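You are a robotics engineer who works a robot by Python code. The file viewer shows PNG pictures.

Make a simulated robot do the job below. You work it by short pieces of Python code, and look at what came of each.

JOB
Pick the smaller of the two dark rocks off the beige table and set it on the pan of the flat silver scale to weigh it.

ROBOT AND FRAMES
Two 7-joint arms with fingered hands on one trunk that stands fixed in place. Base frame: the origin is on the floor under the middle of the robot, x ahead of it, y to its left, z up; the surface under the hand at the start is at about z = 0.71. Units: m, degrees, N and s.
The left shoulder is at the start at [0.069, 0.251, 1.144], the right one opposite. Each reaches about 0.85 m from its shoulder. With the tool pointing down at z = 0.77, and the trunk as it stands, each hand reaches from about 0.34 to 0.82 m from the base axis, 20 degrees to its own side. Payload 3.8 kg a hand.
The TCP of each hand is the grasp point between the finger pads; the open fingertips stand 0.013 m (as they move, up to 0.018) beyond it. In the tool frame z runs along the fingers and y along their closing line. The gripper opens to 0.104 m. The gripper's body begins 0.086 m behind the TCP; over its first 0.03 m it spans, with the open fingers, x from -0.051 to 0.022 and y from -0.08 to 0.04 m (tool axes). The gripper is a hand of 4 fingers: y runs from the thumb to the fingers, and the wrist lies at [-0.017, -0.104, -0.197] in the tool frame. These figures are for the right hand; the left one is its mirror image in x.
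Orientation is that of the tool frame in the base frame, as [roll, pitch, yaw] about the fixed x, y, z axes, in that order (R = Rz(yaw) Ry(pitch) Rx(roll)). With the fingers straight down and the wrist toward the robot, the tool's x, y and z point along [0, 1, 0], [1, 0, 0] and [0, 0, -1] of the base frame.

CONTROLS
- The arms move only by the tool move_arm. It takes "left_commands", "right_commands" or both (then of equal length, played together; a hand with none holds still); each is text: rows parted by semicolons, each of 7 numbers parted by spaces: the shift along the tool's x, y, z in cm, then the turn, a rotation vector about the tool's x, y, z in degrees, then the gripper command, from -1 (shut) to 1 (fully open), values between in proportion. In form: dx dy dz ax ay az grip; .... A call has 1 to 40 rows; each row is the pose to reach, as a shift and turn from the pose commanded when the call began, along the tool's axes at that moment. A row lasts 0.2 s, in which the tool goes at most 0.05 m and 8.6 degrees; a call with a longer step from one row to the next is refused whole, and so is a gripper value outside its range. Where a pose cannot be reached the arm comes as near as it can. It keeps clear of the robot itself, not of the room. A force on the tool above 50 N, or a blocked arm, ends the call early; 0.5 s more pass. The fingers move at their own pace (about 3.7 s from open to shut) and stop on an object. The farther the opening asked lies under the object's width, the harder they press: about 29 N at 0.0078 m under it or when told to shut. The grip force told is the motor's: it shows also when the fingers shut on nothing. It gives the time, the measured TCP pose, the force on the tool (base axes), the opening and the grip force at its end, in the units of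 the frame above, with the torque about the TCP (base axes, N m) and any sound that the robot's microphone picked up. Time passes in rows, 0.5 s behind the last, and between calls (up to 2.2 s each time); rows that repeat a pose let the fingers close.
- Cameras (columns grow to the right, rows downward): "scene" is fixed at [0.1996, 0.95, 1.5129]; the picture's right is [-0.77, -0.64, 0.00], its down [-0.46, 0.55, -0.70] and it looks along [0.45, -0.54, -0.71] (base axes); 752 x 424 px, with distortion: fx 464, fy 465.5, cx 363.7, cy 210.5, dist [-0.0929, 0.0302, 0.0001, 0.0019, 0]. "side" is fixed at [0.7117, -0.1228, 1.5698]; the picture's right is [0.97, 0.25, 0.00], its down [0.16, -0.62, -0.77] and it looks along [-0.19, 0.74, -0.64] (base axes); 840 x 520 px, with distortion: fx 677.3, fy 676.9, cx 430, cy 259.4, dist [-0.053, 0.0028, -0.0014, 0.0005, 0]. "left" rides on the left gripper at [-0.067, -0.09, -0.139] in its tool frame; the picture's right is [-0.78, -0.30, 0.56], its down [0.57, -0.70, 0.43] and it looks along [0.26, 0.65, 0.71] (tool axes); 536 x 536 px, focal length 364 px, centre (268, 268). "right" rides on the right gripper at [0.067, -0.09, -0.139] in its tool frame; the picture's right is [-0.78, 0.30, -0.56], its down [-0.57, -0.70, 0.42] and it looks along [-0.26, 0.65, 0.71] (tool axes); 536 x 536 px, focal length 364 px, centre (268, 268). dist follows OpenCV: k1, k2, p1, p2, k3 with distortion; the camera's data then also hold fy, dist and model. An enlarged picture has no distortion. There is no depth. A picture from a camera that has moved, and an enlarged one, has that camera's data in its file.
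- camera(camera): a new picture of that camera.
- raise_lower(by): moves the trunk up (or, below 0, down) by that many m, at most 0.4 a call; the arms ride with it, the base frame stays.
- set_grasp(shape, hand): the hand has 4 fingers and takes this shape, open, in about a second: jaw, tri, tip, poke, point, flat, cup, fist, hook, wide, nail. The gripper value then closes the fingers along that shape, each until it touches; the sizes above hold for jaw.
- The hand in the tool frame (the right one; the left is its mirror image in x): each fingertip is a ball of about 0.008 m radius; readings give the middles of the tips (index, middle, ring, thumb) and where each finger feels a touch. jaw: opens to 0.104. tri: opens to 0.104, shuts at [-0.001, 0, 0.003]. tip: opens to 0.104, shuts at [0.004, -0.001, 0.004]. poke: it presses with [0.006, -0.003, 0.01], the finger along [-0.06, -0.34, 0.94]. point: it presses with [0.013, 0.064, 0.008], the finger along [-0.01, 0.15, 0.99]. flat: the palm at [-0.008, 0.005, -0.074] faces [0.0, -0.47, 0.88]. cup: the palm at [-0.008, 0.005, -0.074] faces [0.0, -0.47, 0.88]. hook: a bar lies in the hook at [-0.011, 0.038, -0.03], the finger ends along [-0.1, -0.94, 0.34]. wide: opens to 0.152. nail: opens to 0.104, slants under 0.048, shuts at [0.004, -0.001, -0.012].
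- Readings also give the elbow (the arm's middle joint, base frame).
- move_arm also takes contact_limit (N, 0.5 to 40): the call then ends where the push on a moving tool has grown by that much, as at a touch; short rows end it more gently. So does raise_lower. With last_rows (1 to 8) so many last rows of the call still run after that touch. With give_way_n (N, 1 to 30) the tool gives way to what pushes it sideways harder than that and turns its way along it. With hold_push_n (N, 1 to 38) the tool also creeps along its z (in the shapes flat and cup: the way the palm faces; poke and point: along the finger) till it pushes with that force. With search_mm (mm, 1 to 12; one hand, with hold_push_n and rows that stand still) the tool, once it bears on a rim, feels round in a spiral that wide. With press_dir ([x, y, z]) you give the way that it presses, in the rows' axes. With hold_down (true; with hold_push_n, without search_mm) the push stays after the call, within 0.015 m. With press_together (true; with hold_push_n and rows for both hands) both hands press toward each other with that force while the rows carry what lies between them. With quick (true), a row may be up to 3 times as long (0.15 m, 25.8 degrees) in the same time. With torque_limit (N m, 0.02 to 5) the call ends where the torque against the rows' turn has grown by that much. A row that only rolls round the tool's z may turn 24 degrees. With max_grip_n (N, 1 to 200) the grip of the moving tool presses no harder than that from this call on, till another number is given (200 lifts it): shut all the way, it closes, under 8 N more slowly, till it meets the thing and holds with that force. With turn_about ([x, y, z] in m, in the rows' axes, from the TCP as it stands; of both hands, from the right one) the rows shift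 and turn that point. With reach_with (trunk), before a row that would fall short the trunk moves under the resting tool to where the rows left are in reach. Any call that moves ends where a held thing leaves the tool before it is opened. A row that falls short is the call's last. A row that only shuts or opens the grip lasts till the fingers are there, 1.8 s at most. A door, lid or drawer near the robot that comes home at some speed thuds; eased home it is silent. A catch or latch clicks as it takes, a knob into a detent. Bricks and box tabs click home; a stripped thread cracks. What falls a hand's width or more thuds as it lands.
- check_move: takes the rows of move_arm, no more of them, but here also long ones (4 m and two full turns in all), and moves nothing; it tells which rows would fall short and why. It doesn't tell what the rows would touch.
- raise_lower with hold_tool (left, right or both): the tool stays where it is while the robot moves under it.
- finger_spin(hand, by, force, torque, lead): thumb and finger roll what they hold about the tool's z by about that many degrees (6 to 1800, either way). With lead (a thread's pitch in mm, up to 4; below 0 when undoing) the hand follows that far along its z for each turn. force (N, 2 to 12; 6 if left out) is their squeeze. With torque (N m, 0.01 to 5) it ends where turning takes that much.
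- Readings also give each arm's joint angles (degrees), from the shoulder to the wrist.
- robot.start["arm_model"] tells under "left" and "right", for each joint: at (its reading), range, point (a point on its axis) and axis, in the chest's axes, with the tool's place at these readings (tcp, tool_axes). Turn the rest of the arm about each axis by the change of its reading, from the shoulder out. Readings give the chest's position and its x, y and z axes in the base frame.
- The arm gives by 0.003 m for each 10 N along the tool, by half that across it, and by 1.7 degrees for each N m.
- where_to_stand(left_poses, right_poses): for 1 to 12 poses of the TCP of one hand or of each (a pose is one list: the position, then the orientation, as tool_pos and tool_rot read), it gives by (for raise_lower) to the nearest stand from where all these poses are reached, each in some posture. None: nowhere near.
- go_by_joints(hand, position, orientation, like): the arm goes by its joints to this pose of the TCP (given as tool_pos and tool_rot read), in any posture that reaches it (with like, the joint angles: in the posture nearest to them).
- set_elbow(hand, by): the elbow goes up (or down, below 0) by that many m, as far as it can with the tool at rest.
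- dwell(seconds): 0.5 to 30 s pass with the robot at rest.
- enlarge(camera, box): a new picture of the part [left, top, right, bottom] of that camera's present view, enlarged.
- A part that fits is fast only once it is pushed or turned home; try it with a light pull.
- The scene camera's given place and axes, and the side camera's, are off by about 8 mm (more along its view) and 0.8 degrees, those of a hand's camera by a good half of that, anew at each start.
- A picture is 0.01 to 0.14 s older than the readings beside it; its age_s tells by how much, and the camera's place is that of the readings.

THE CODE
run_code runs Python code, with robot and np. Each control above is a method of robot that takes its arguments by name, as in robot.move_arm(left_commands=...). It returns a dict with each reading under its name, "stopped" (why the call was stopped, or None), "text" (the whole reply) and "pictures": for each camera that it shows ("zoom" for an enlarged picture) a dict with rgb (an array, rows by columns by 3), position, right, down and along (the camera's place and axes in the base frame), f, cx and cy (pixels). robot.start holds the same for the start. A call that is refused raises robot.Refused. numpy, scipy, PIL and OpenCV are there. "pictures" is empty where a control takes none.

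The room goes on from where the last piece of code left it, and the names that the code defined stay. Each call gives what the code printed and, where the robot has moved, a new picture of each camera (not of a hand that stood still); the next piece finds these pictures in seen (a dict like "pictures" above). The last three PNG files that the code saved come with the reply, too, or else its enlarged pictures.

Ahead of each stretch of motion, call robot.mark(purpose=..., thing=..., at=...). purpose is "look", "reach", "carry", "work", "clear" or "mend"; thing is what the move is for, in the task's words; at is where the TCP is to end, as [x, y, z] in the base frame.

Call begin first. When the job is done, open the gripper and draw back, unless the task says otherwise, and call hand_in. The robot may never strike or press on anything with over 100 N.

Request:
begin()

```text
The code runs in /workdir/runs/start0.
clock: 0.0
left_tool_pos: [0.3624, 0.4323, 1.0231]
left_tool_rot: [-179.9, 0.1, 90.0]
left_wrist_force: [0.6, -0.1, 0.1]
left_moment: [-0.03, 0.01, 0.0]
left_width: 0.1035
left_finger_force: 0.0
left_shape: jaw
left_fingertips: [[-0.0118, 0.0585, 0.003], [0.0106, 0.0601, 0.0039], [0.0342, 0.0603, 0.0], [-0.0008, -0.0607, 0.0011]]
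left_joint angles: [-28.5, 69.3, 65.7, 137.5, 79.7, -88.7, 28.0]
left_elbow: [0.0301, 0.5673, 1.0637]
right_tool_pos: [0.4604, 0.0727, 1.0739]
right_tool_rot: [-179.9, 0.1, 90.0]
right_wrist_force: [0.8, 0.9, 0.3]
right_moment: [-0.01, 0.03, 0.0]
right_width: 0.1036
right_finger_force: 0.0
right_shape: jaw
right_fingertips: [[0.0109, 0.0584, 0.0033], [-0.0105, 0.0593, 0.0042], [-0.0351, 0.0592, 0.0006], [-0.0003, -0.0599, 0.0009]]
right_joint angles: [124.6, 4.1, -92.7, 102.4, -100.5, 88.8, -81.4]
right_elbow: [0.3584, -0.246, 1.2943]
trunk travel left (down, up): [-0.296, 0.46]
chest position: [0.0527, 0.0009, 1.1456]
chest axes: [[0.9909, -0.0004, -0.1345], [0.0002, 1.0, -0.0017], [0.1345, 0.0016, 0.9909]]
at 0 s; pictures: scene, right, left, side
```

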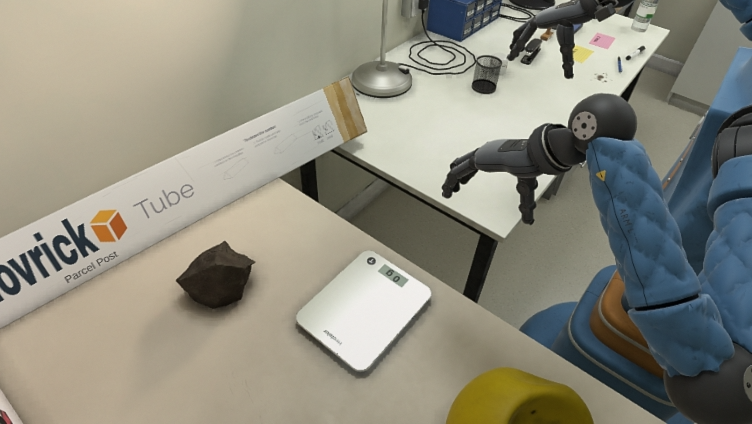

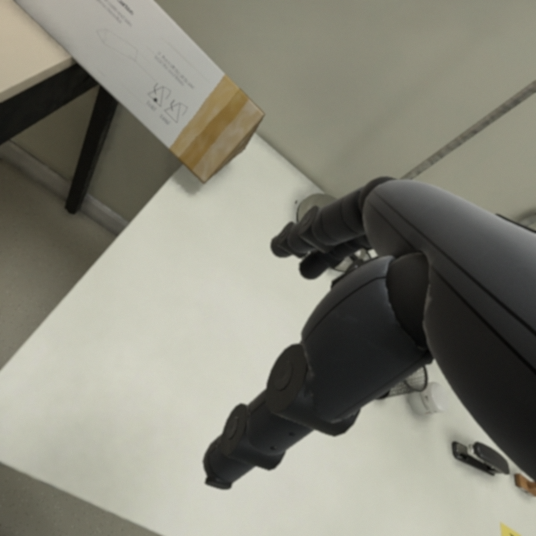

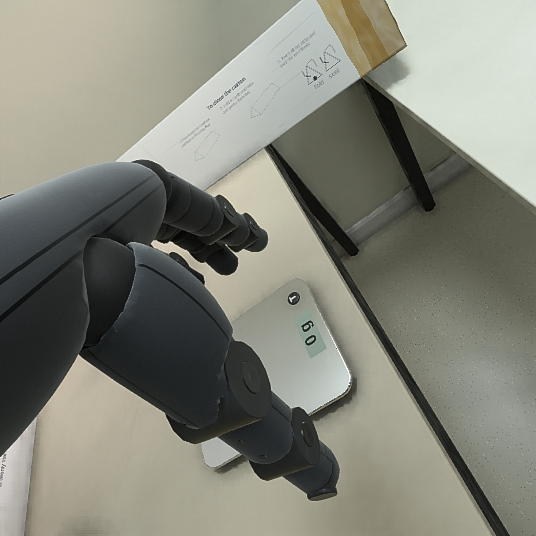

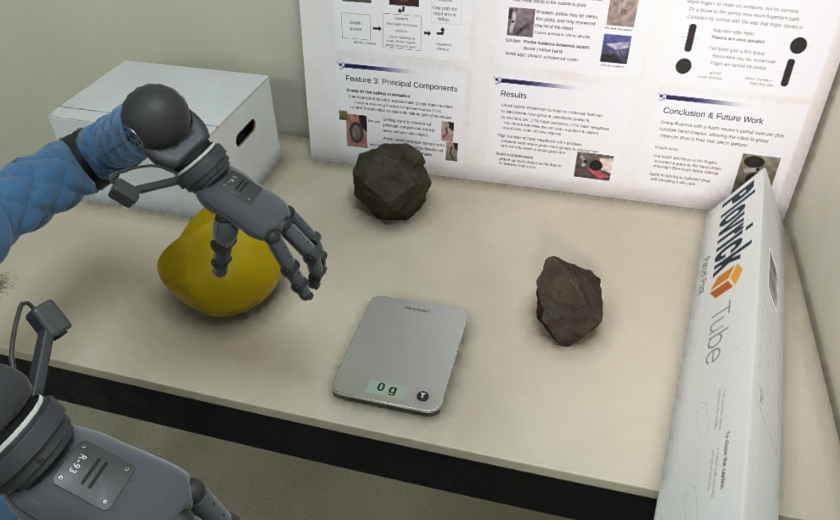

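```python
from PIL import Image
import cv2
S=robot.start
print(S.keys())
for k,p in S['pictures'].items():
    print(k,{a:(b if a!='rgb' else b.shape) for a,b in p.items()})
print(S['arm_model'])
z1=robot.enlarge(camera='side',box=[500,230,640,370])
z2=robot.enlarge(camera='side',box=[322,115,462,255])
z3=robot.enlarge(camera='scene',box=[160,220,280,330])
for z in (z1,z2,z3):
    print({a:(b if a!='rgb' else b.shape) for a,b in z['pictures']['zoom'].items()})
```

```text
dict_keys(['stopped', 'text', 'clock', 'left_tool_pos', 'left_tool_rot', 'left_wrist_force', 'left_moment', 'left_width', 'left_finger_force', 'left_shape', 'left_fingertips', 'left_joint angles', 'left_elbow', 'right_tool_pos', 'right_tool_rot', 'right_wrist_force', 'right_moment', 'right_width', 'right_finger_force', 'right_shape', 'right_fingertips', 'right_joint angles', 'right_elbow', 'trunk travel left (down, up)', 'chest position', 'chest axes', 'pictures', 'arm_model'])
scene {'position': array([0.1996, 0.95  , 1.5129]), 'right': array([-0.7668, -0.6419,  0.    ]), 'down': array([-0.4562,  0.545 , -0.7035]), 'along': array([ 0.4515, -0.5394, -0.7107]), 'f': 464.0, 'cx': 363.7, 'cy': 210.5, 'fy': 465.5, 'dist': array([-0.0929,  0.0302,  0.0001,  0.0019,  0.    ]), 'model': 'radial', 'age_s': 0.099, 'rgb': (424, 752, 3)}
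right {'position': array([0.3716, 0.1402, 1.2127]), 'right': array([ 0.297 , -0.776 ,  0.5565]), 'down': array([-0.7025, -0.5723, -0.4231]), 'along': array([ 0.6468, -0.2652, -0.715 ]), 'f': 364.2, 'cx': 268.0, 'cy': 268.0, 'age_s': 0.042, 'rgb': (536, 536, 3)}
left {'position': array([0.2727, 0.3645, 1.1616]), 'right': array([-0.2968, -0.7761, -0.5565]), 'down': array([-0.7016,  0.5726, -0.4243]), 'along': array([ 0.6478,  0.2645, -0.7144]), 'f': 364.2, 'cx': 268.0, 'cy': 268.0, 'age_s': 0.027, 'rgb': (536, 536, 3)}
side {'position': array([ 0.7117, -0.1228,  1.5698]), 'right': array([0.9684, 0.2493, 0.    ]), 'down': array([ 0.16  , -0.6216, -0.7668]), 'along': array([-0.1912,  0.7426, -0.6419]), 'f': 677.3, 'cx': 430.0, 'cy': 259.4, 'fy': 676.9, 'dist': array([-0.053 ,  0.0028, -0.0014,  0.0005,  0.    ]), 'model': 'radial', 'age_s': 0.082, 'rgb': (520, 840, 3)}
{'left': {'at': [-28.46, 69.28, 65.72, 137.47, 79.75, -88.71, 28.04], 'range': [[-66.0, 170.0], [-23.0, 147.0], [-147.0, 147.0], [2.0, 144.0], [-164.0, 164.0], [-115.0, 115.0], [-172.0, 172.0]], 'point': [[0.0166, 0.1797, 0.0008], [0.0166, 0.2488, 0.001], [0.0003, 0.3393, -0.029], [-0.0149, 0.56, -0.0825], [0.0595, 0.5408, -0.019], [0.1894, 0.4452, 0.1033], [0.2282, 0.4454, 0.0643]], 'axis': [[0.0002, -1.0, -0.0016], [0.8805, 0.001, -0.474], [0.1679, -0.9358, 0.31], [0.6204, -0.1441, -0.7709], [-0.6417, 0.472, -0.6046], [-0.3334, -0.8815, -0.3344], [-0.7051, -0.0024, 0.7091]], 'slides': [False, False, False, False, False, False, False], 'tcp': [0.3196, 0.429, -0.0772], 'tool_axes': [[0.0, 1.0, 0.0034], [0.9907, -0.0005, 0.1363], [0.1363, 0.0034, -0.9907]]}, 'right': {'at': [124.62, 4.15, -92.7, 102.42, -100.5, 88.8, -81.39], 'range': [[-66.0, 170.0], [-23.0, 147.0], [-147.0, 147.0], [2.0, 144.0], [-164.0, 164.0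], [-115.0, 115.0], [-172.0, 172.0]], 'point': [[0.0167, -0.1835, 0.0003], [0.0167, -0.2525, 0.0001], [0.0959, -0.2596, 0.0552], [0.2833, -0.2466, 0.1837], [0.2987, -0.1482, 0.1889], [0.2801, 0.0518, 0.1649], [0.3188, 0.052, 0.1259]], 'axis': [[0.0002, -1.0, -0.0016], [0.5705, 0.0015, -0.8213], [0.8192, -0.073, 0.5689], [-0.5671, 0.0455, 0.8224], [-0.0923, 0.9887, -0.1183], [-0.7015, -0.1489, -0.6969], [0.7046, 0.002, -0.7096]], 'slides': [False, False, False, False, False, False, False], 'tcp': [0.4102, 0.0691, -0.0156], 'tool_axes': [[-0.0008, 1.0, 0.002], [0.9908, 0.0005, 0.1356], [0.1356, 0.0021, -0.9908]]}}
{'position': array([ 0.7117, -0.1228,  1.5698]), 'right': array([0.9684, 0.2493, 0.    ]), 'down': array([ 0.16  , -0.6216, -0.7668]), 'along': array([-0.1912,  0.7426, -0.6419]), 'f': 2494.4, 'cx': -98.2, 'cy': 108.5, 'age_s': 0.082, 'rgb': (519, 840, 3)}
{'position': array([ 0.7117, -0.1228,  1.5698]), 'right': array([0.9684, 0.2493, 0.    ]), 'down': array([ 0.16  , -0.6216, -0.7668]), 'along': array([-0.1912,  0.7426, -0.6419]), 'f': 2503.4, 'cx': 561.0, 'cy': 535.3, 'age_s': 0.082, 'rgb': (519, 840, 3)}
{'position': array([0.1996, 0.95  , 1.5129]), 'right': array([-0.7668, -0.6419,  0.    ]), 'down': array([-0.4562,  0.545 , -0.7035]), 'along': array([ 0.4515, -0.5394, -0.7107]), 'f': 1732.9, 'cx': 923.4, 'cy': -35.6, 'age_s': 0.099, 'rgb': (421, 752, 3)}
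at 0 s; pictures: 002_zoom.png, 003_zoom.png, 004_zoom.png
```

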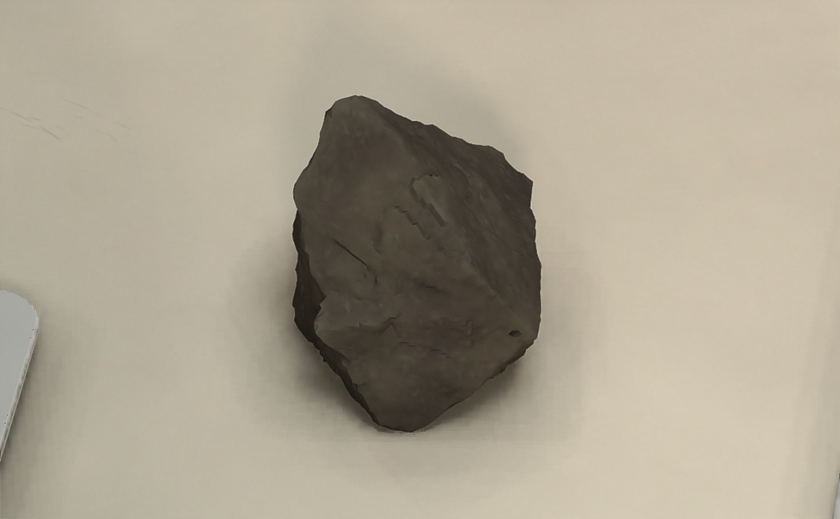

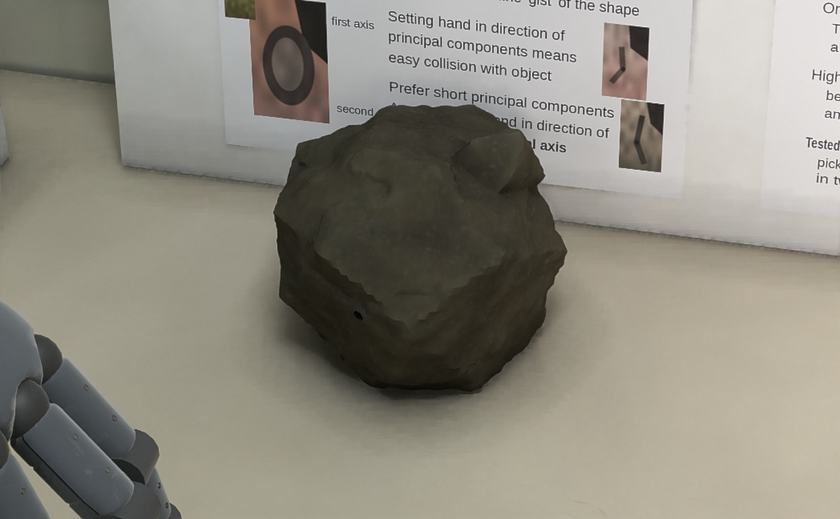

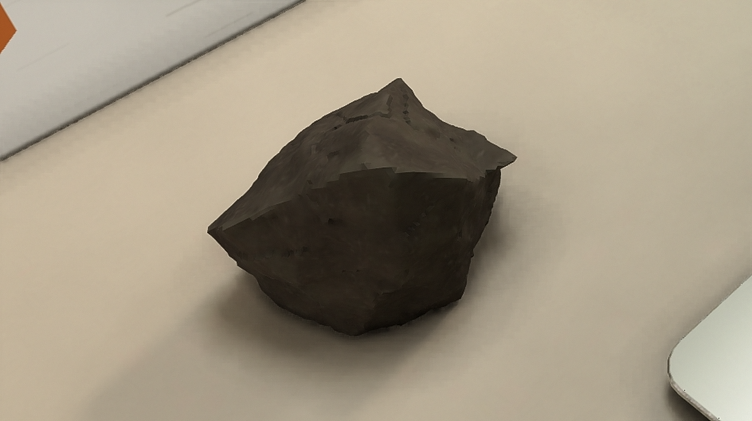

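```python
def ray(p,u,v):
    if 'dist' in p:
        K=np.array([[p['f'],0,p['cx']],[0,p['fy'],p['cy']],[0,0,1.]])
        x,y=cv2.undistortPoints(np.array([[[u,v]]],float),K,np.array(p['dist']))[0,0]
    else:
        x=(u-p['cx'])/p['f'];y=(v-p['cy'])/p['f']
    d=x*np.array(p['right'])+y*np.array(p['down'])+np.array(p['along'])
    return np.array(p['position']),d/np.linalg.norm(d)
def proj(p,X):
    X=np.atleast_2d(X)-np.array(p['position'])
    c=np.stack([X@p['right'],X@p['down'],X@p['along']],1)
    if 'dist' in p:
        K=np.array([[p['f'],0,p['cx']],[0,p['fy'],p['cy']],[0,0,1.]])
        return cv2.projectPoints(c,np.zeros(3),np.zeros(3),K,np.array(p['dist']))[0][:,0]
    return np.stack([p['cx']+p['f']*c[:,0]/c[:,2],p['cy']+p['f']*c[:,1]/c[:,2]],1)
def tri(*rs):
    A=np.zeros((3,3));b=np.zeros(3)
    for o,d in rs:
        M=np.eye(3)-np.outer(d,d);A+=M;b+=M@o
    X=np.linalg.solve(A,b)
    return X.round(4),[round(float(np.linalg.norm(np.cross(X-o,d))),4) for o,d in rs]
def onz(r,z):
    o,d=r;return (o+d*(z-o[2])/d[2]).round(4)
P=S['pictures']
print('T',tri(ray(P['scene'],371,261),ray(P['side'],423,396),ray(P['left'],294,298)))
print('T',tri(ray(P['scene'],371,261),ray(P['side'],423,396)))
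Z1=z1['pictures']['zoom'];Z2=z2['pictures']['zoom'];Z3=z3['pictures']['zoom']
print('rock',tri(ray(Z1,415,265),ray(Z3,365,215)))
z4=robot.enlarge(camera='side',box=[320,280,480,430]);Z4=z4['pictures']['zoom']
z5=robot.enlarge(camera='scene',box=[285,240,445,390]);Z5=z5['pictures']['zoom']
z6=robot.enlarge(camera='left',box=[180,260,400,480]);Z6=z6['pictures']['zoom']
```

```text
T (array([0.552 , 0.4903, 0.7788]), [0.0111, 0.0086, 0.0029])
T (array([0.5528, 0.4906, 0.7809]), [0.0098, 0.0098])
rock (array([0.7401, 0.7256, 0.8033]), [0.0105, 0.0105])
at 0 s; pictures: 005_zoom.png, 006_zoom.png, 007_zoom.png
```

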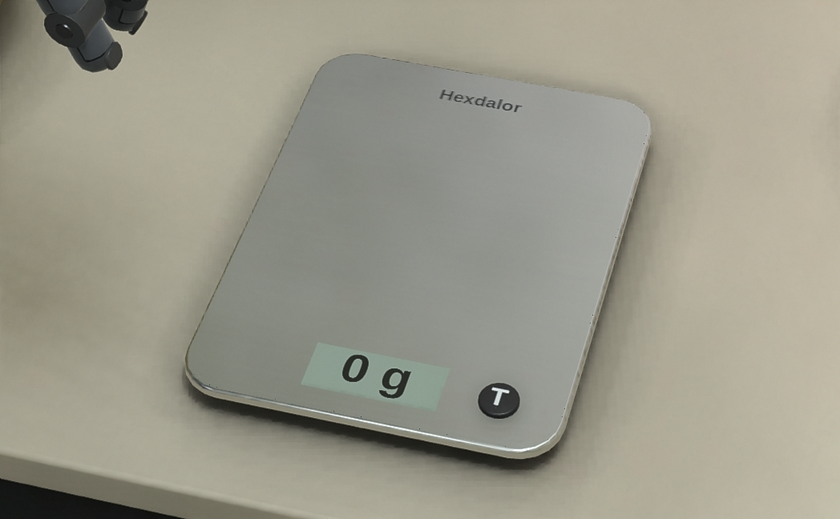

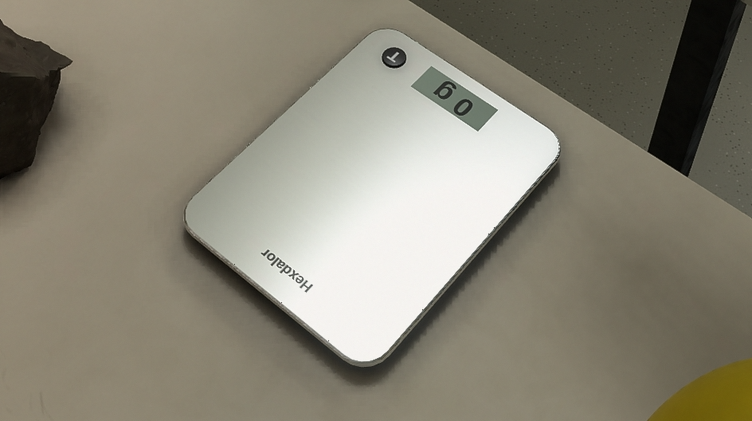

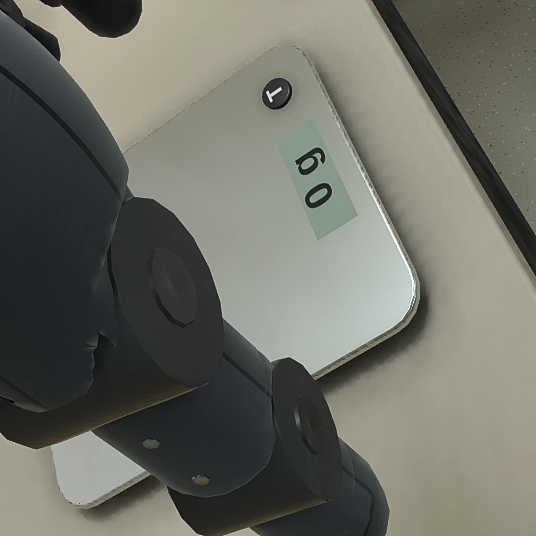

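```python
from scipy.spatial.transform import Rotation as Rot
def Rm(rpy): return Rot.from_euler('xyz',rpy,degrees=True).as_matrix()
tipsL=np.array(S['left_tool_pos'])+np.array(S['left_fingertips'])@Rm(S['left_tool_rot']).T
tipsR=np.array(S['right_tool_pos'])+np.array(S['right_fingertips'])@Rm(S['right_tool_rot']).T
Z7=robot.enlarge(camera='side',box=[195,215,345,315])['pictures']['zoom']
Z8=robot.enlarge(camera='scene',box=[425,135,565,235])['pictures']['zoom']
Z9=robot.enlarge(camera='scene',box=[490,0,610,90])['pictures']['zoom']
def draw(p,pts,name,r=0.008):
    im=np.ascontiguousarray(p['rgb']).copy()
    for X in np.atleast_2d(pts):
        u,v=proj(p,X)[0]; d=(X-p['position'])@p['along']
        cv2.circle(im,(int(u),int(v)),max(1,int(r*p['f']/d)),(255,0,0),1)
    Image.fromarray(im).save(name)
draw(Z7,tipsL,'a.png');draw(Z8,tipsL,'b.png');draw(Z9,tipsR,'c.png')
print(proj(Z7,tipsL),proj(Z8,tipsL),proj(Z9,tipsR),proj(P['left'],tipsL),proj(P['right'],tipsR),sep='\n')
```

```text
[[621.26303076 390.2760234 ]
 [664.15623915 332.45313101]
 [699.76377058 257.78921545]
 [175.74945421 270.44676479]]
[[269.25178765 205.70172747]
 [234.38011872 236.29336638]
 [201.73228854 261.81708998]
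 [550.4529529  363.69652684]]
[[220.85097236 280.76602848]
 [239.83184464 265.04974402]
 [265.74441974 238.84410938]
 [484.4253735  349.19490712]]
[[253.13437446 247.65934196]
 [224.90240169 268.44060912]
 [192.10437531 287.58074883]
 [313.53489961 474.50761595]]
[[282.60362457 249.37859394]
 [309.43478136 269.91103374]
 [343.20765198 290.48866058]
 [224.00274503 474.97733037]]
at 0 s; pictures: a.png, b.png, c.png
```

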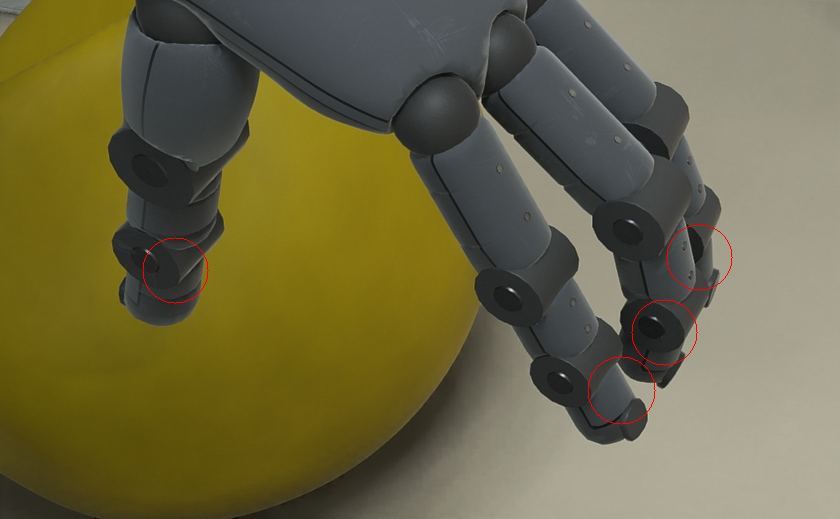

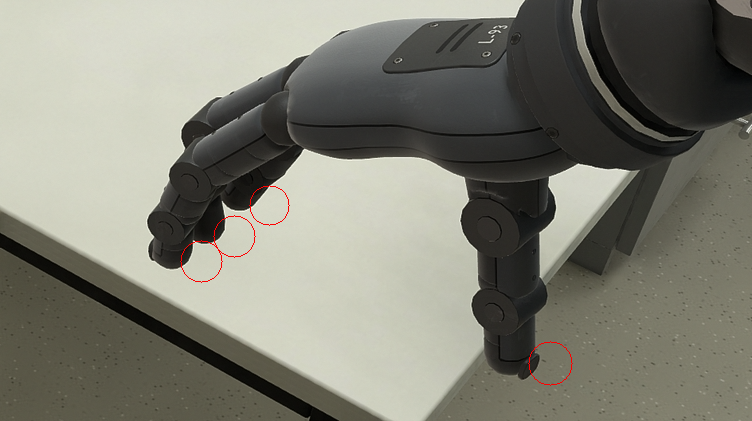

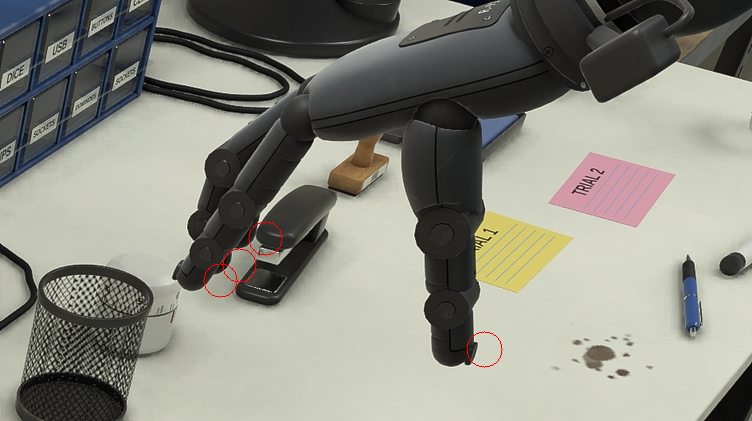

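```python
Z10=robot.enlarge(camera='side',box=[640,330,800,520])['pictures']['zoom']
Z11=robot.enlarge(camera='scene',box=[180,70,380,200])['pictures']['zoom']
Z12=robot.enlarge(camera='left',box=[170,0,420,250])['pictures']['zoom']
```

```text
at 0 s; pictures: 011_zoom.png, 012_zoom.png, 013_zoom.png
```

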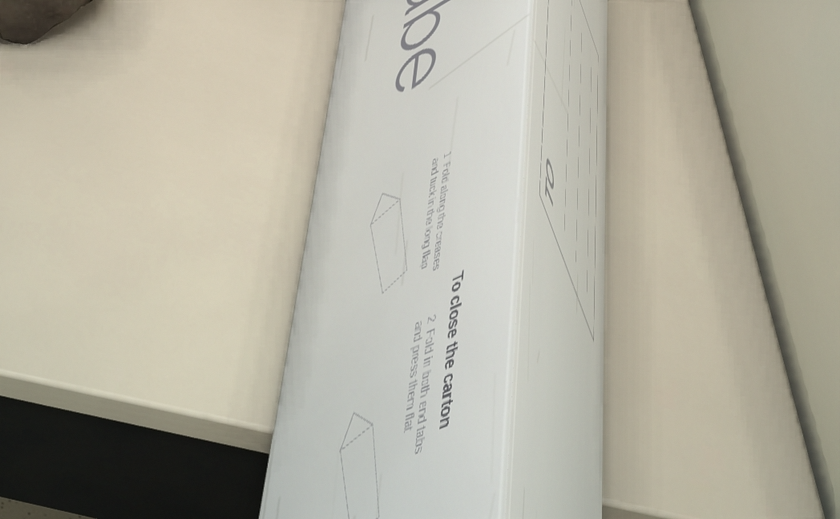

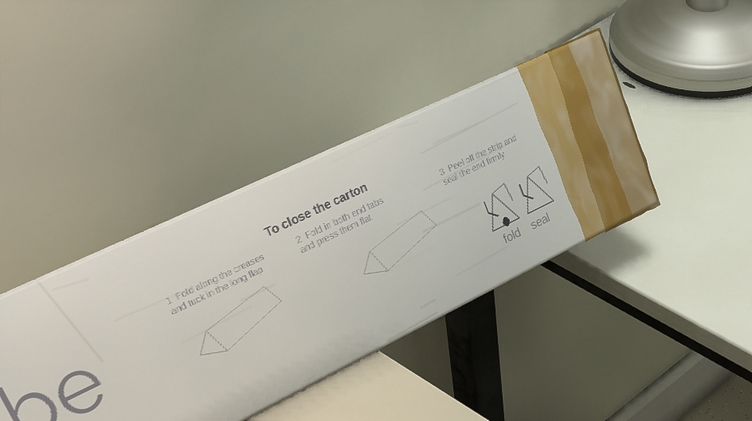

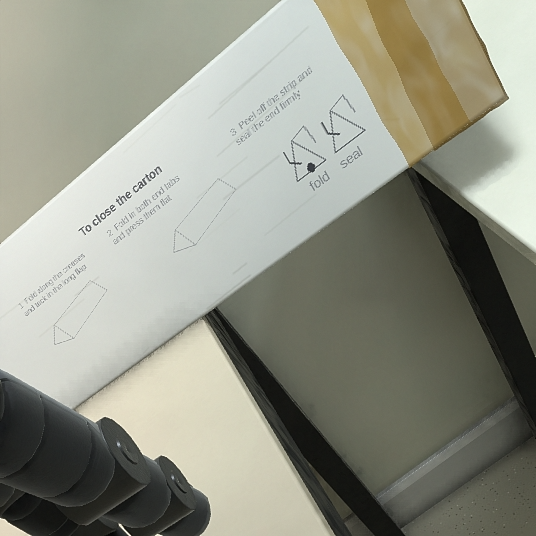

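```python
Z13=robot.enlarge(camera='side',box=[660,220,800,380])['pictures']['zoom']
Z14=robot.enlarge(camera='scene',box=[20,170,210,300])['pictures']['zoom']
Z15=robot.enlarge(camera='left',box=[140,200,440,510])['pictures']['zoom']
```

```text
at 0 s; pictures: 014_zoom.png, 015_zoom.png, 016_zoom.png
```

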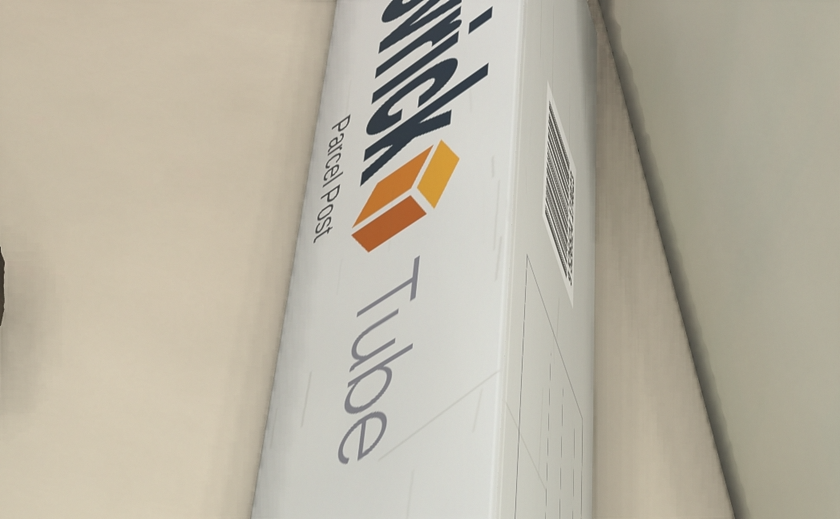

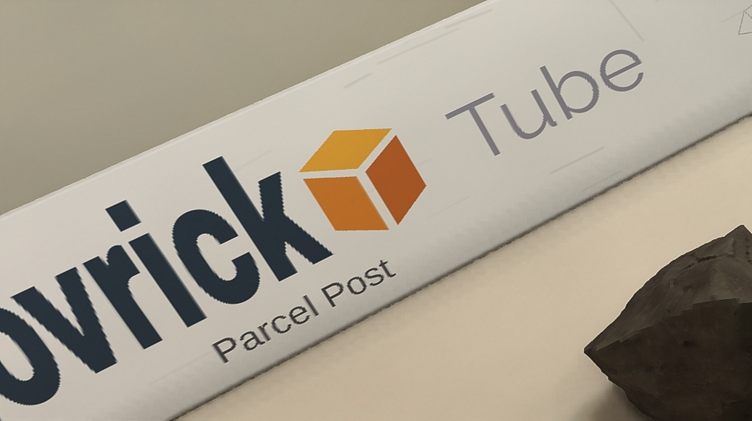

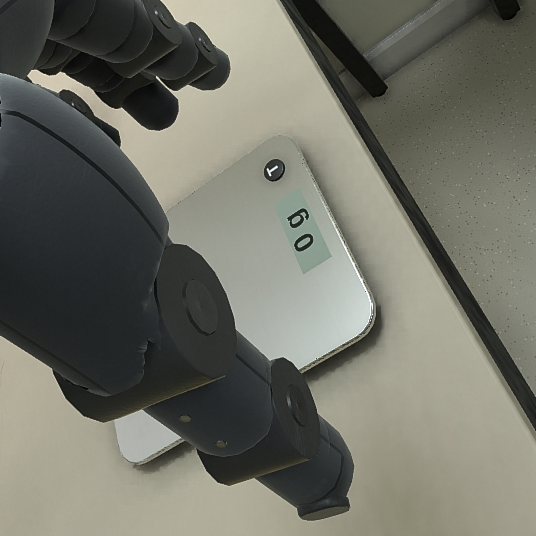

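```python
from scipy.optimize import least_squares
feat={
'T':[('side',Z4,499,399),('scene',Z5,394,57),('left',Z6,277,93)],
'TL':[('side',Z4,318,342),('scene',Z5,477,131),('left',Z6,318,240)],
'TR':[('side',Z4,449,368),('scene',Z5,411,88),('left',Z6,277,141)],
'BR':[('side',Z4,436,411),('scene',Z5,431,66),('left',Z6,312,118)],
'BL':[('side',Z4,301,384),('scene',Z5,497,109),('left',Z6,358,215)],
'Hex':[('side',Z4,481,101),('scene',Z5,286,270)],
'c1':[('side',Z10,383,193),('scene',Z11,207,332),('left',Z12,56,325)],
'c2':[('side',Z10,371,224),('scene',Z11,227,350),('left',Z12,74,337)],
'c3':[('side',Z10,340,451),('scene',Z11,388,270),('left',Z12,196,245)],
'c4':[('side',Z10,354,413),('scene',Z11,364,274),('left',Z12,174,252)],
'dot':[('scene',Z11,506,222),('left',Z12,311,167),('right',P['right'],158,100)],
'end':[('scene',Z11,660,204),('left',Z12,509,98),('right',P['right'],204,183)],
'logo':[('side',Z13,415,188),('scene',Z14,361,172)],
'idot':[('side',Z13,481,19),('scene',Z14,122,215)],
}
feat['c1']=[('side',Z10,383,193),('scene',Z11,200,355),('left',Z12,54,345)]
known=[('side',Z7,604,411,tipsL[0]),('side',Z7,160,293,tipsL[3]),
('scene',Z8,171,249,tipsL[2]),('scene',Z8,205,224,tipsL[1]),('scene',Z8,241,192,tipsL[0]),('scene',Z8,509,354,tipsL[3]),
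('scene',Z9,193,274,tipsR[0]),('scene',Z9,450,349,tipsR[3]),
('left',Z15,208,68,tipsL[0]),('left',Z15,156,108,tipsL[1]),('left',Z15,318,472,tipsL[3])]
cams=['side','scene','left','right']
def corr(p,d):
    q=dict(p);R=Rot.from_rotvec(d[3:]).as_matrix()
    q['position']=np.array(p['position'])+d[:3]
    for k in('right','down','along'):q[k]=R@np.array(p[k])
    return q
names=list(feat)
X0=np.array([tri(*[ray(p,u,v) for c,p,u,v in feat[n]])[0] for n in names])
def res(x):
    D={c:x[6*i:6*i+6] for i,c in enumerate(cams)};X=x[24:].reshape(-1,3);r=[]
    for c in cams:
        s=1 if c in('side','scene') else .6
        r+=list(D[c][:3]/(.006*s))+list(D[c][3:]/np.radians(.6*s))
    for n,Xi in zip(names,X):
        for c,p,u,v in feat[n]: r+=list((proj(corr(p,D[c]),Xi)[0]-[u,v])/1.2)
    for c,p,u,v,Xi in known: r+=list((proj(corr(p,D[c]),Xi)[0]-[u,v])/4)
    zs=[X[names.index(n)][2] for n in('TL','TR','BR','BL','Hex')]
    r+=list((zs-np.mean(zs))/.0007)
    return np.array(r)
sol=least_squares(res,np.r_[np.zeros(24),X0.ravel()],x_scale=.01)
D={c:sol.x[6*i:6*i+6] for i,c in enumerate(cams)}
for c in cams:print(c,D[c][:3].round(4),np.degrees(D[c][3:]).round(2))
for n,Xi in zip(names,sol.x[24:].reshape(-1,3)):print(n,Xi.round(4))
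print(sol.fun.round(1))
```

```text
side [0.0006 0.0026 0.0011] [ 0.08  0.1  -0.3 ]
scene [-0.0061  0.0024  0.0048] [-0.13  0.77 -0.11]
left [ 0.0004  0.0036 -0.0035] [ 0.1  -0.02  0.01]
right [-0.0024  0.0009 -0.0006] [0.   0.23 0.2 ]
T [0.546  0.4922 0.7805]
TL [0.4612 0.5043 0.7794]
TR [0.5206 0.504  0.7792]
BR [0.5211 0.4806 0.7791]
BL [0.4612 0.4805 0.7793]
Hex [0.491  0.6682 0.7791]
c1 [0.9352 0.5504 0.812 ]
c2 [0.9293 0.5314 0.8077]
c3 [0.9087 0.3931 0.8073]
c4 [0.9145 0.4117 0.8124]
dot [0.8899 0.2831 0.8008]
end [0.8422 0.1436 0.7634]
logo [0.9872 0.8039 0.8374]
idot [1.023  0.9195 0.8686]
[ 0.1  0.4  0.2  0.1  0.2 -0.5 -1.   0.4  0.8 -0.2  1.3 -0.2  0.1  1.
 -1.   0.3 -0.1  0.  -0.7  0.2 -0.2  0.   0.6  0.5 -0.1  0.1 -0.   0.1
 -0.2 -0.1  0.4  0.   0.5  0.1  0.1  0.1  0.2  0.5 -0.1 -1.4 -0.4  1.3
 -0.3 -0.1 -0.4  0.1  0.  -0.3  0.4 -0.2  0.6  0.6  0.3 -0.2 -0.  -0.1
  0.  -0.2 -0.  -0.2 -0.1  0.2  0.4 -0.3  0.1  0.1  0.2 -0.1 -0.3  0.3
  0.  -0.1 -0.   0.6 -0.  -0.6 -0.  -0.  -0.1  0.   0.1 -0.1 -0.4 -0.4
  0.7 -0.1 -1.  -0.3  0.4  0.4 -0.7 -0.1  0.8  0.6 -0.8  0.7 -1.  -0.8
  0.5 -0.5  0.5  0.5  0.1 -0.2 -0.7 -0.3 -0.1  0.2 -0.5  0.2 -0.8  0.7
  0.8 -0.3 -0.   0.5  0.4 -0.6 -0.   0.9  0.5  0.2 -0.2 -0.8  0.2 -0.
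 -0.1  0.2 -0.2]
at 0 s; pictures: none, as the robot has not moved
```

```python
A=corr(robot.enlarge(camera='side',box=[520,250,620,352])['pictures']['zoom'],D['side'])
B=corr(robot.enlarge(camera='scene',box=[172,236,260,312])['pictures']['zoom'],D['scene'])
def bright(p,name,s=1.5,g=2.6):
    im=np.clip(p['rgb'].astype(float)*g,0,255).astype(np.uint8)
    im=cv2.resize(im,None,fx=s,fy=s,interpolation=cv2.INTER_CUBIC);Image.fromarray(im).save(name);return im
ia=bright(A,'a.png',1.5,2.3);ib=bright(B,'b.png',2,3)
c4=corr(Z4,D['side']);c5=corr(Z5,D['scene'])
for uv in[(330,47),(662,104),(555,462),(177,383)]:print(onz(ray(c4,*uv),.779))
c14=corr(Z14,D['scene']);c13=corr(Z13,D['side']);c10=corr(Z10,D['side']);c11=corr(Z11,D['scene']);c12=corr(Z12,D['left'])
print('table edge at carton',tri(ray(c10,274,430),ray(c11,380,352),ray(c12,205,316)))
c2=corr(Z2,D['side'])
for z in(.81,.82,.83):print(onz(ray(c2,420,250),z),np.linalg.norm(onz(ray(c2,275,250),z)-onz(ray(c2,566,250),z)))
c1=corr(Z1,D['side']);c3=corr(Z3,D['scene'])
print(tri(ray(c1,415,265),ray(c3,365,215)),onz(ray(c1,293,265),.8),onz(ray(c1,541,265),.8))
```

```text
[0.4076 0.6873 0.779 ]
[0.5771 0.6876 0.779 ]
[0.5766 0.4671 0.779 ]
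[0.4089 0.4681 0.779 ]
table edge at carton (array([0.8889, 0.4269, 0.7601]), [0.0015, 0.0014, 0.0022])
[0.3534 0.983  0.81  ] 0.15997649827396523
[0.3581 0.9685 0.82  ] 0.15789072170333507
[0.3629 0.954  0.83  ] 0.15585339264834755
(array([0.7364, 0.7272, 0.7993]), [0.001, 0.001]) [0.6825 0.7122 0.8   ] [0.7904 0.7392 0.8   ]
at 0 s; pictures: a.png, b.png
```

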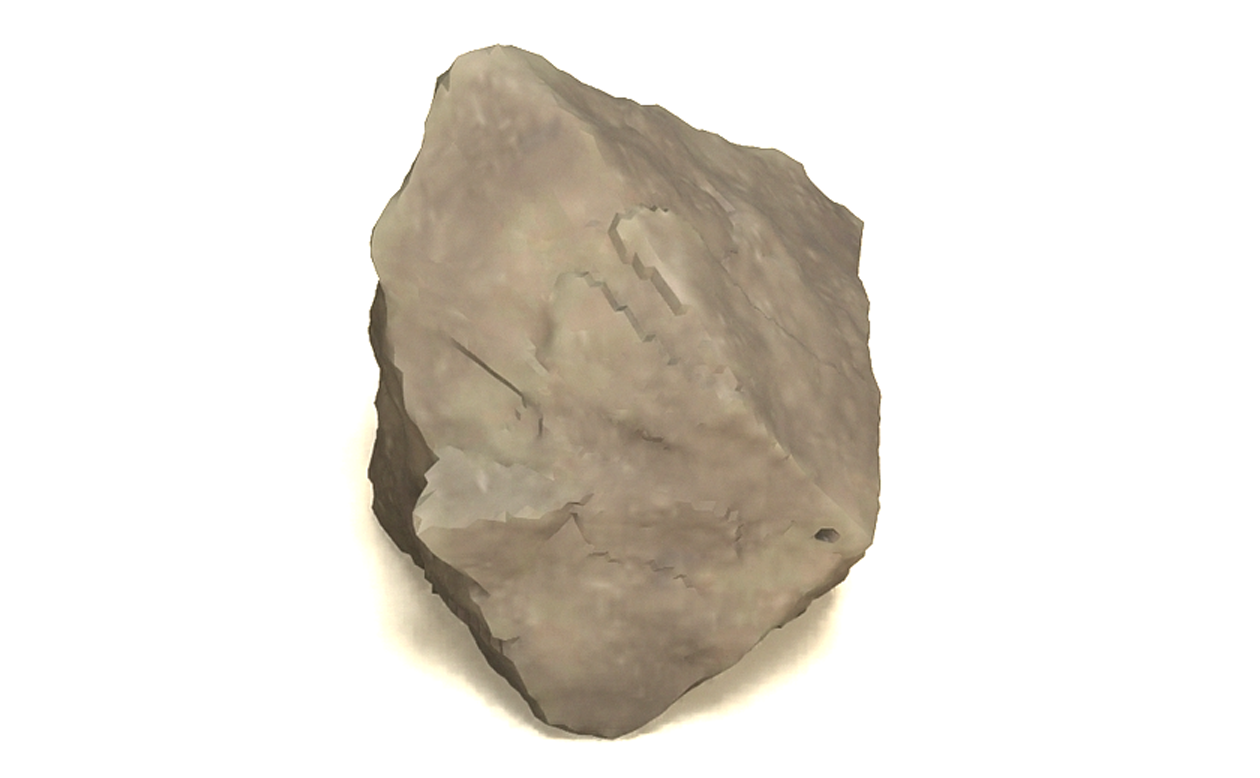

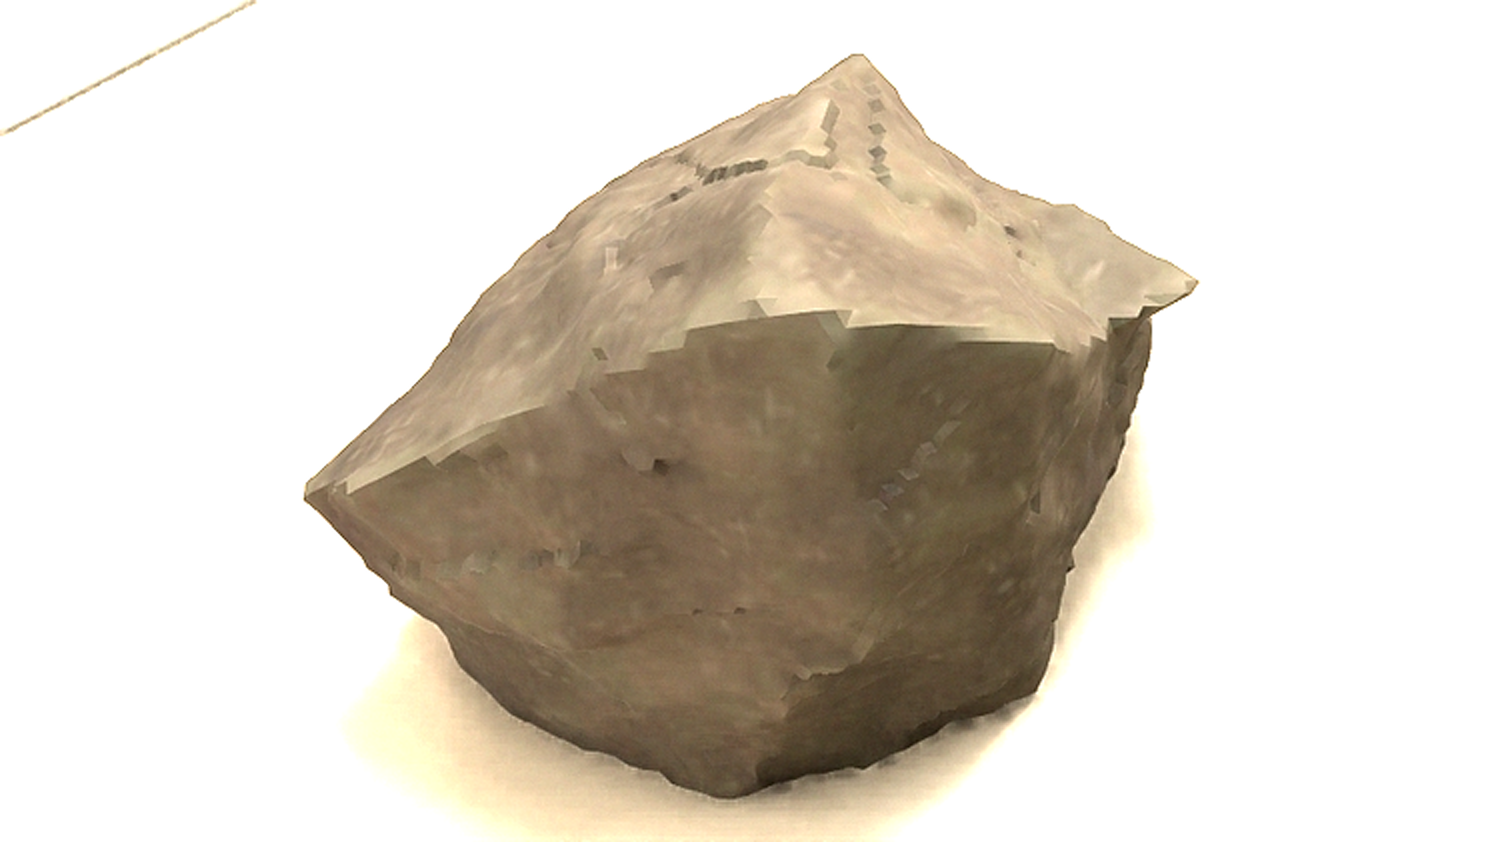

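```python
pairs={'fartip':((497,47),(790,312)),'rfar':((863,222),(305,492)),'lcorner':((372,240),(1085,348)),'lnear':((415,522),(1197,283)),'apex':((738,390),(858,56)),
'cr1':((682,310),(832,102)),'cr2':((660,208),(715,175)),'cr3':((583,275),(882,180)),'n':((580,505),(1070,205)),'lbot':((370,480),(1037,690)),'e':((780,152),(440,450)),'e2':((655,105),(590,380)),'w':((728,203),(612,258))}
RP={}
for n,(a,b) in pairs.items():
    RP[n],e=tri(ray(A,a[0]/1.5,a[1]/1.5),ray(B,b[0]/2,b[1]/2));print(n,RP[n],e)
for b in[(1037,690),(900,752),(735,797),(580,748),(470,680)]:print('B base',onz(ray(B,b[0]/2,b[1]/2),.762))
for a in[(372,505),(430,585),(540,720),(612,738),(690,690),(840,580),(870,545),(880,400)]:print('A',a,[onz(ray(A,a[0]/1.5,a[1]/1.5),z) for z in(.762,.78,.8,.82)])
def mask(p):
    g=p['rgb'].astype(float).mean(2);m=(g<100).astype(np.uint8);return m
polyA=np.array([(497,45),(540,55),(600,92),(660,105),(730,143),(780,150),(803,167),(825,198),(864,222),(860,275),(870,310),(870,360),(882,400),(880,500),(872,545),(840,583),(770,632),(690,690),(650,722),(612,739),(545,724),(480,650),(430,590),(372,510),(368,470),(378,400),(369,325),(378,280),(370,240),(410,170),(425,130),(438,78),(460,55)])/1.5
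polyB=np.array([(858,54),(930,140),(990,182),(1075,204),(1198,283),(1152,320),(1130,430),(1075,550),(1037,692),(900,752),(735,798),(660,772),(580,748),(480,690),(440,628),(390,595),(304,495),(430,370),(470,305),(570,212),(660,155),(795,94)])/2
mA=cv2.fillPoly(np.zeros(A['rgb'].shape[:2],np.uint8),[polyA.astype(np.int32)],1);mB=cv2.fillPoly(np.zeros(B['rgb'].shape[:2],np.uint8),[polyB.astype(np.int32)],1)
gx,gy,gz=np.meshgrid(np.arange(.64,.84,.002),np.arange(.62,.84,.002),np.arange(.76,.88,.01),indexing='ij')
G=np.stack([gx,gy,gz],-1).reshape(-1,3)
def inside(p,m,G):
    uv=np.round(proj(p,G)).astype(int);ok=(uv[:,0]>=0)&(uv[:,0]<m.shape[1])&(uv[:,1]>=0)&(uv[:,1]<m.shape[0])
    r=np.zeros(len(G),bool);r[ok]=m[uv[ok,1],uv[ok,0]]>0;return r
H=(inside(A,mA,G)&inside(B,mB,G)).reshape(gx.shape)
def showhull(H):
    tiles=[]
    for k in range(12):
        t=np.full((110,100,3),255,np.uint8);t[H[:,::-1,k].T]=(120,120,120);t=cv2.resize(t,None,fx=3,fy=3,interpolation=0)
        for x in np.arange(.64,.84,.02):cv2.line(t,(int((x-.64)*1500),0),(int((x-.64)*1500),330),(200,200,255),1)
        for y in np.arange(.62,.84,.02):cv2.line(t,(0,int((.84-y)*1500)),(300,int((.84-y)*1500)),(200,200,255),1)
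        for n,X in RP.items():cv2.circle(t,(int((X[0]-.64)*1500),int((.84-X[1])*1500)),3,(255,0,0) if abs(X[2]-.76-.01*k)<.006 else (0,160,0),-1)
        cv2.putText(t,'z=%.2f'%(.76+.01*k),(5,20),0,.6,(0,0,0),1);cv2.rectangle(t,(0,0),(299,329),(0,0,0));tiles.append(t)
    Image.fromarray(np.vstack([np.hstack(tiles[i*4:i*4+4]) for i in range(3)])).save('h.png')
showhull(H)
```

```text
fartip [0.6962 0.734  0.8815] [0.0026, 0.0026]
rfar [0.7826 0.7858 0.8081] [0.0001, 0.0001]
lcorner [0.6763 0.6981 0.8535] [0.0036, 0.0036]
lnear [0.697  0.6602 0.8143] [0.0003, 0.0003]
apex [0.7567 0.6793 0.8478] [0.0007, 0.0007]
cr1 [0.7438 0.692  0.8563] [0.0, 0.0]
cr2 [0.738  0.7168 0.8631] [0.0019, 0.0019]
cr3 [0.7232 0.6975 0.8568] [0.0002, 0.0002]
n [0.7272 0.6659 0.8192] [0.0032, 0.0032]
lbot [0.684  0.7186 0.7674] [0.0012, 0.0012]
e [0.7582 0.7729 0.8317] [0.0042, 0.0042]
e2 [0.7306 0.7548 0.8553] [0.0029, 0.0029]
w [0.7503 0.7349 0.85  ] [0.0006, 0.0006]
B base [0.6863 0.7166 0.762 ]
B base [0.6945 0.7403 0.762 ]
B base [0.709  0.7645 0.762 ]
B base [0.7376 0.7757 0.762 ]
B base [0.764  0.7797 0.762 ]
A (372, 505) [array([0.6862, 0.7175, 0.762 ]), array([0.6868, 0.6988, 0.78  ]), array([0.6874, 0.6781, 0.8   ]), array([0.6881, 0.6574, 0.82  ])]
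A (430, 585) [array([0.7017, 0.6957, 0.762 ]), array([0.7019, 0.6775, 0.78  ]), array([0.7022, 0.6574, 0.8   ]), array([0.7025, 0.6372, 0.82  ])]
A (540, 720) [array([0.7292, 0.6612, 0.762 ]), array([0.7288, 0.6438, 0.78  ]), array([0.7284, 0.6245, 0.8   ]), array([0.728 , 0.6052, 0.82  ])]
A (612, 738) [array([0.7446, 0.6597, 0.762 ]), array([0.7439, 0.6424, 0.78  ]), array([0.7431, 0.6231, 0.8   ]), array([0.7423, 0.6038, 0.82  ])]
A (690, 690) [array([0.7595, 0.6778, 0.762 ]), array([0.7585, 0.66  , 0.78  ]), array([0.7573, 0.6403, 0.8   ]), array([0.7561, 0.6206, 0.82  ])]
A (840, 580) [array([0.7888, 0.7191, 0.762 ]), array([0.7871, 0.7004, 0.78  ]), array([0.7852, 0.6796, 0.8   ]), array([0.7833, 0.6589, 0.82  ])]
A (870, 545) [array([0.7945, 0.7317, 0.762 ]), array([0.7927, 0.7127, 0.78  ]), array([0.7907, 0.6916, 0.8   ]), array([0.7887, 0.6706, 0.82  ])]
A (880, 400) [array([0.7942, 0.7795, 0.762 ]), array([0.7924, 0.7595, 0.78  ]), array([0.7904, 0.7372, 0.8   ]), array([0.7883, 0.715 , 0.82  ])]
at 0 s; pictures: h.png
```

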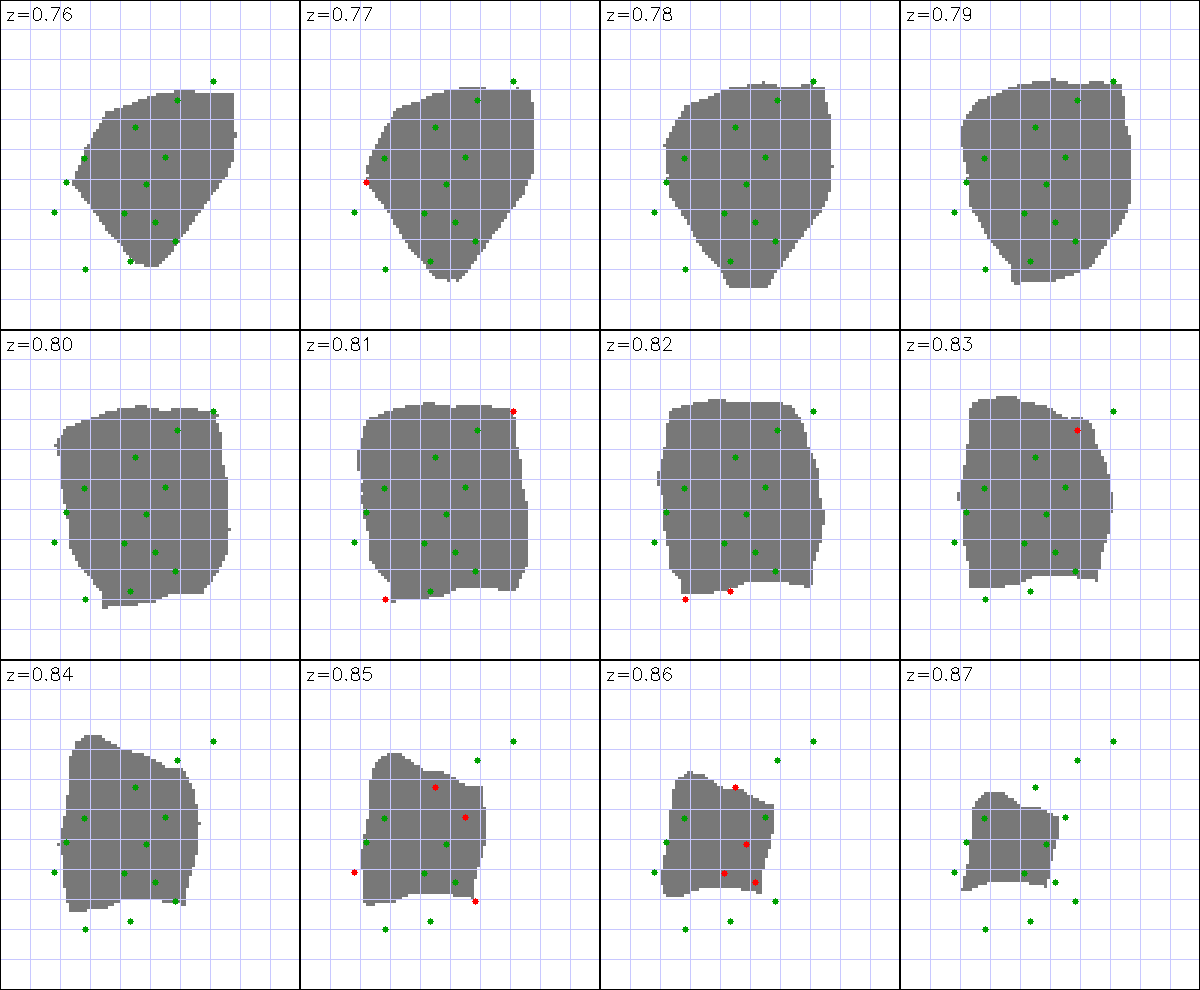

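```python
R0=Rm([180,0,90])
def ori(yaw,tilt=0,roll=0):
    # yaw: heading of tool y; tilt>0: fingers point forward; roll>0: fingers point to the left
    return Rot.from_euler('z',yaw,degrees=True).as_matrix()@Rot.from_euler('y',-tilt,degrees=True).as_matrix()@Rot.from_euler('x',roll,degrees=True).as_matrix()@R0
def rpy(R): return [float(a) for a in Rot.from_matrix(R).as_euler('xyz',degrees=True).round(2)]
for yaw in(-20,0,15,30):
    for tilt,roll in((0,0),(-10,0),(10,0),(0,15),(0,30),(-10,25),(20,20)):
        r=robot.where_to_stand(left_poses=[[.735,.71,.79]+rpy(ori(yaw,tilt,roll))])
        print(yaw,tilt,roll,r['text'][:200])
```

```text
-20 0 0 by: None
-20 -10 0 by: None
-20 10 0 by: None
-20 0 15 by: None
-20 0 30 by: None
-20 -10 25 by: None
-20 20 20 by: None
0 0 0 by: None
0 -10 0 by: None
0 10 0 by: None
0 0 15 by: None
0 0 30 by: None
0 -10 25 by: None
0 20 20 by: -0.2
15 0 0 by: None
15 -10 0 by: None
15 10 0 by: None
15 0 15 by: None
15 0 30 by: None
15 -10 25 by: None
15 20 20 by: -0.2
30 0 0 by: None
30 -10 0 by: None
30 10 0 by: None
30 0 15 by: None
30 0 30 by: None
30 -10 25 by: None
30 20 20 by: -0.2
at 0 s; pictures: scene, side
```

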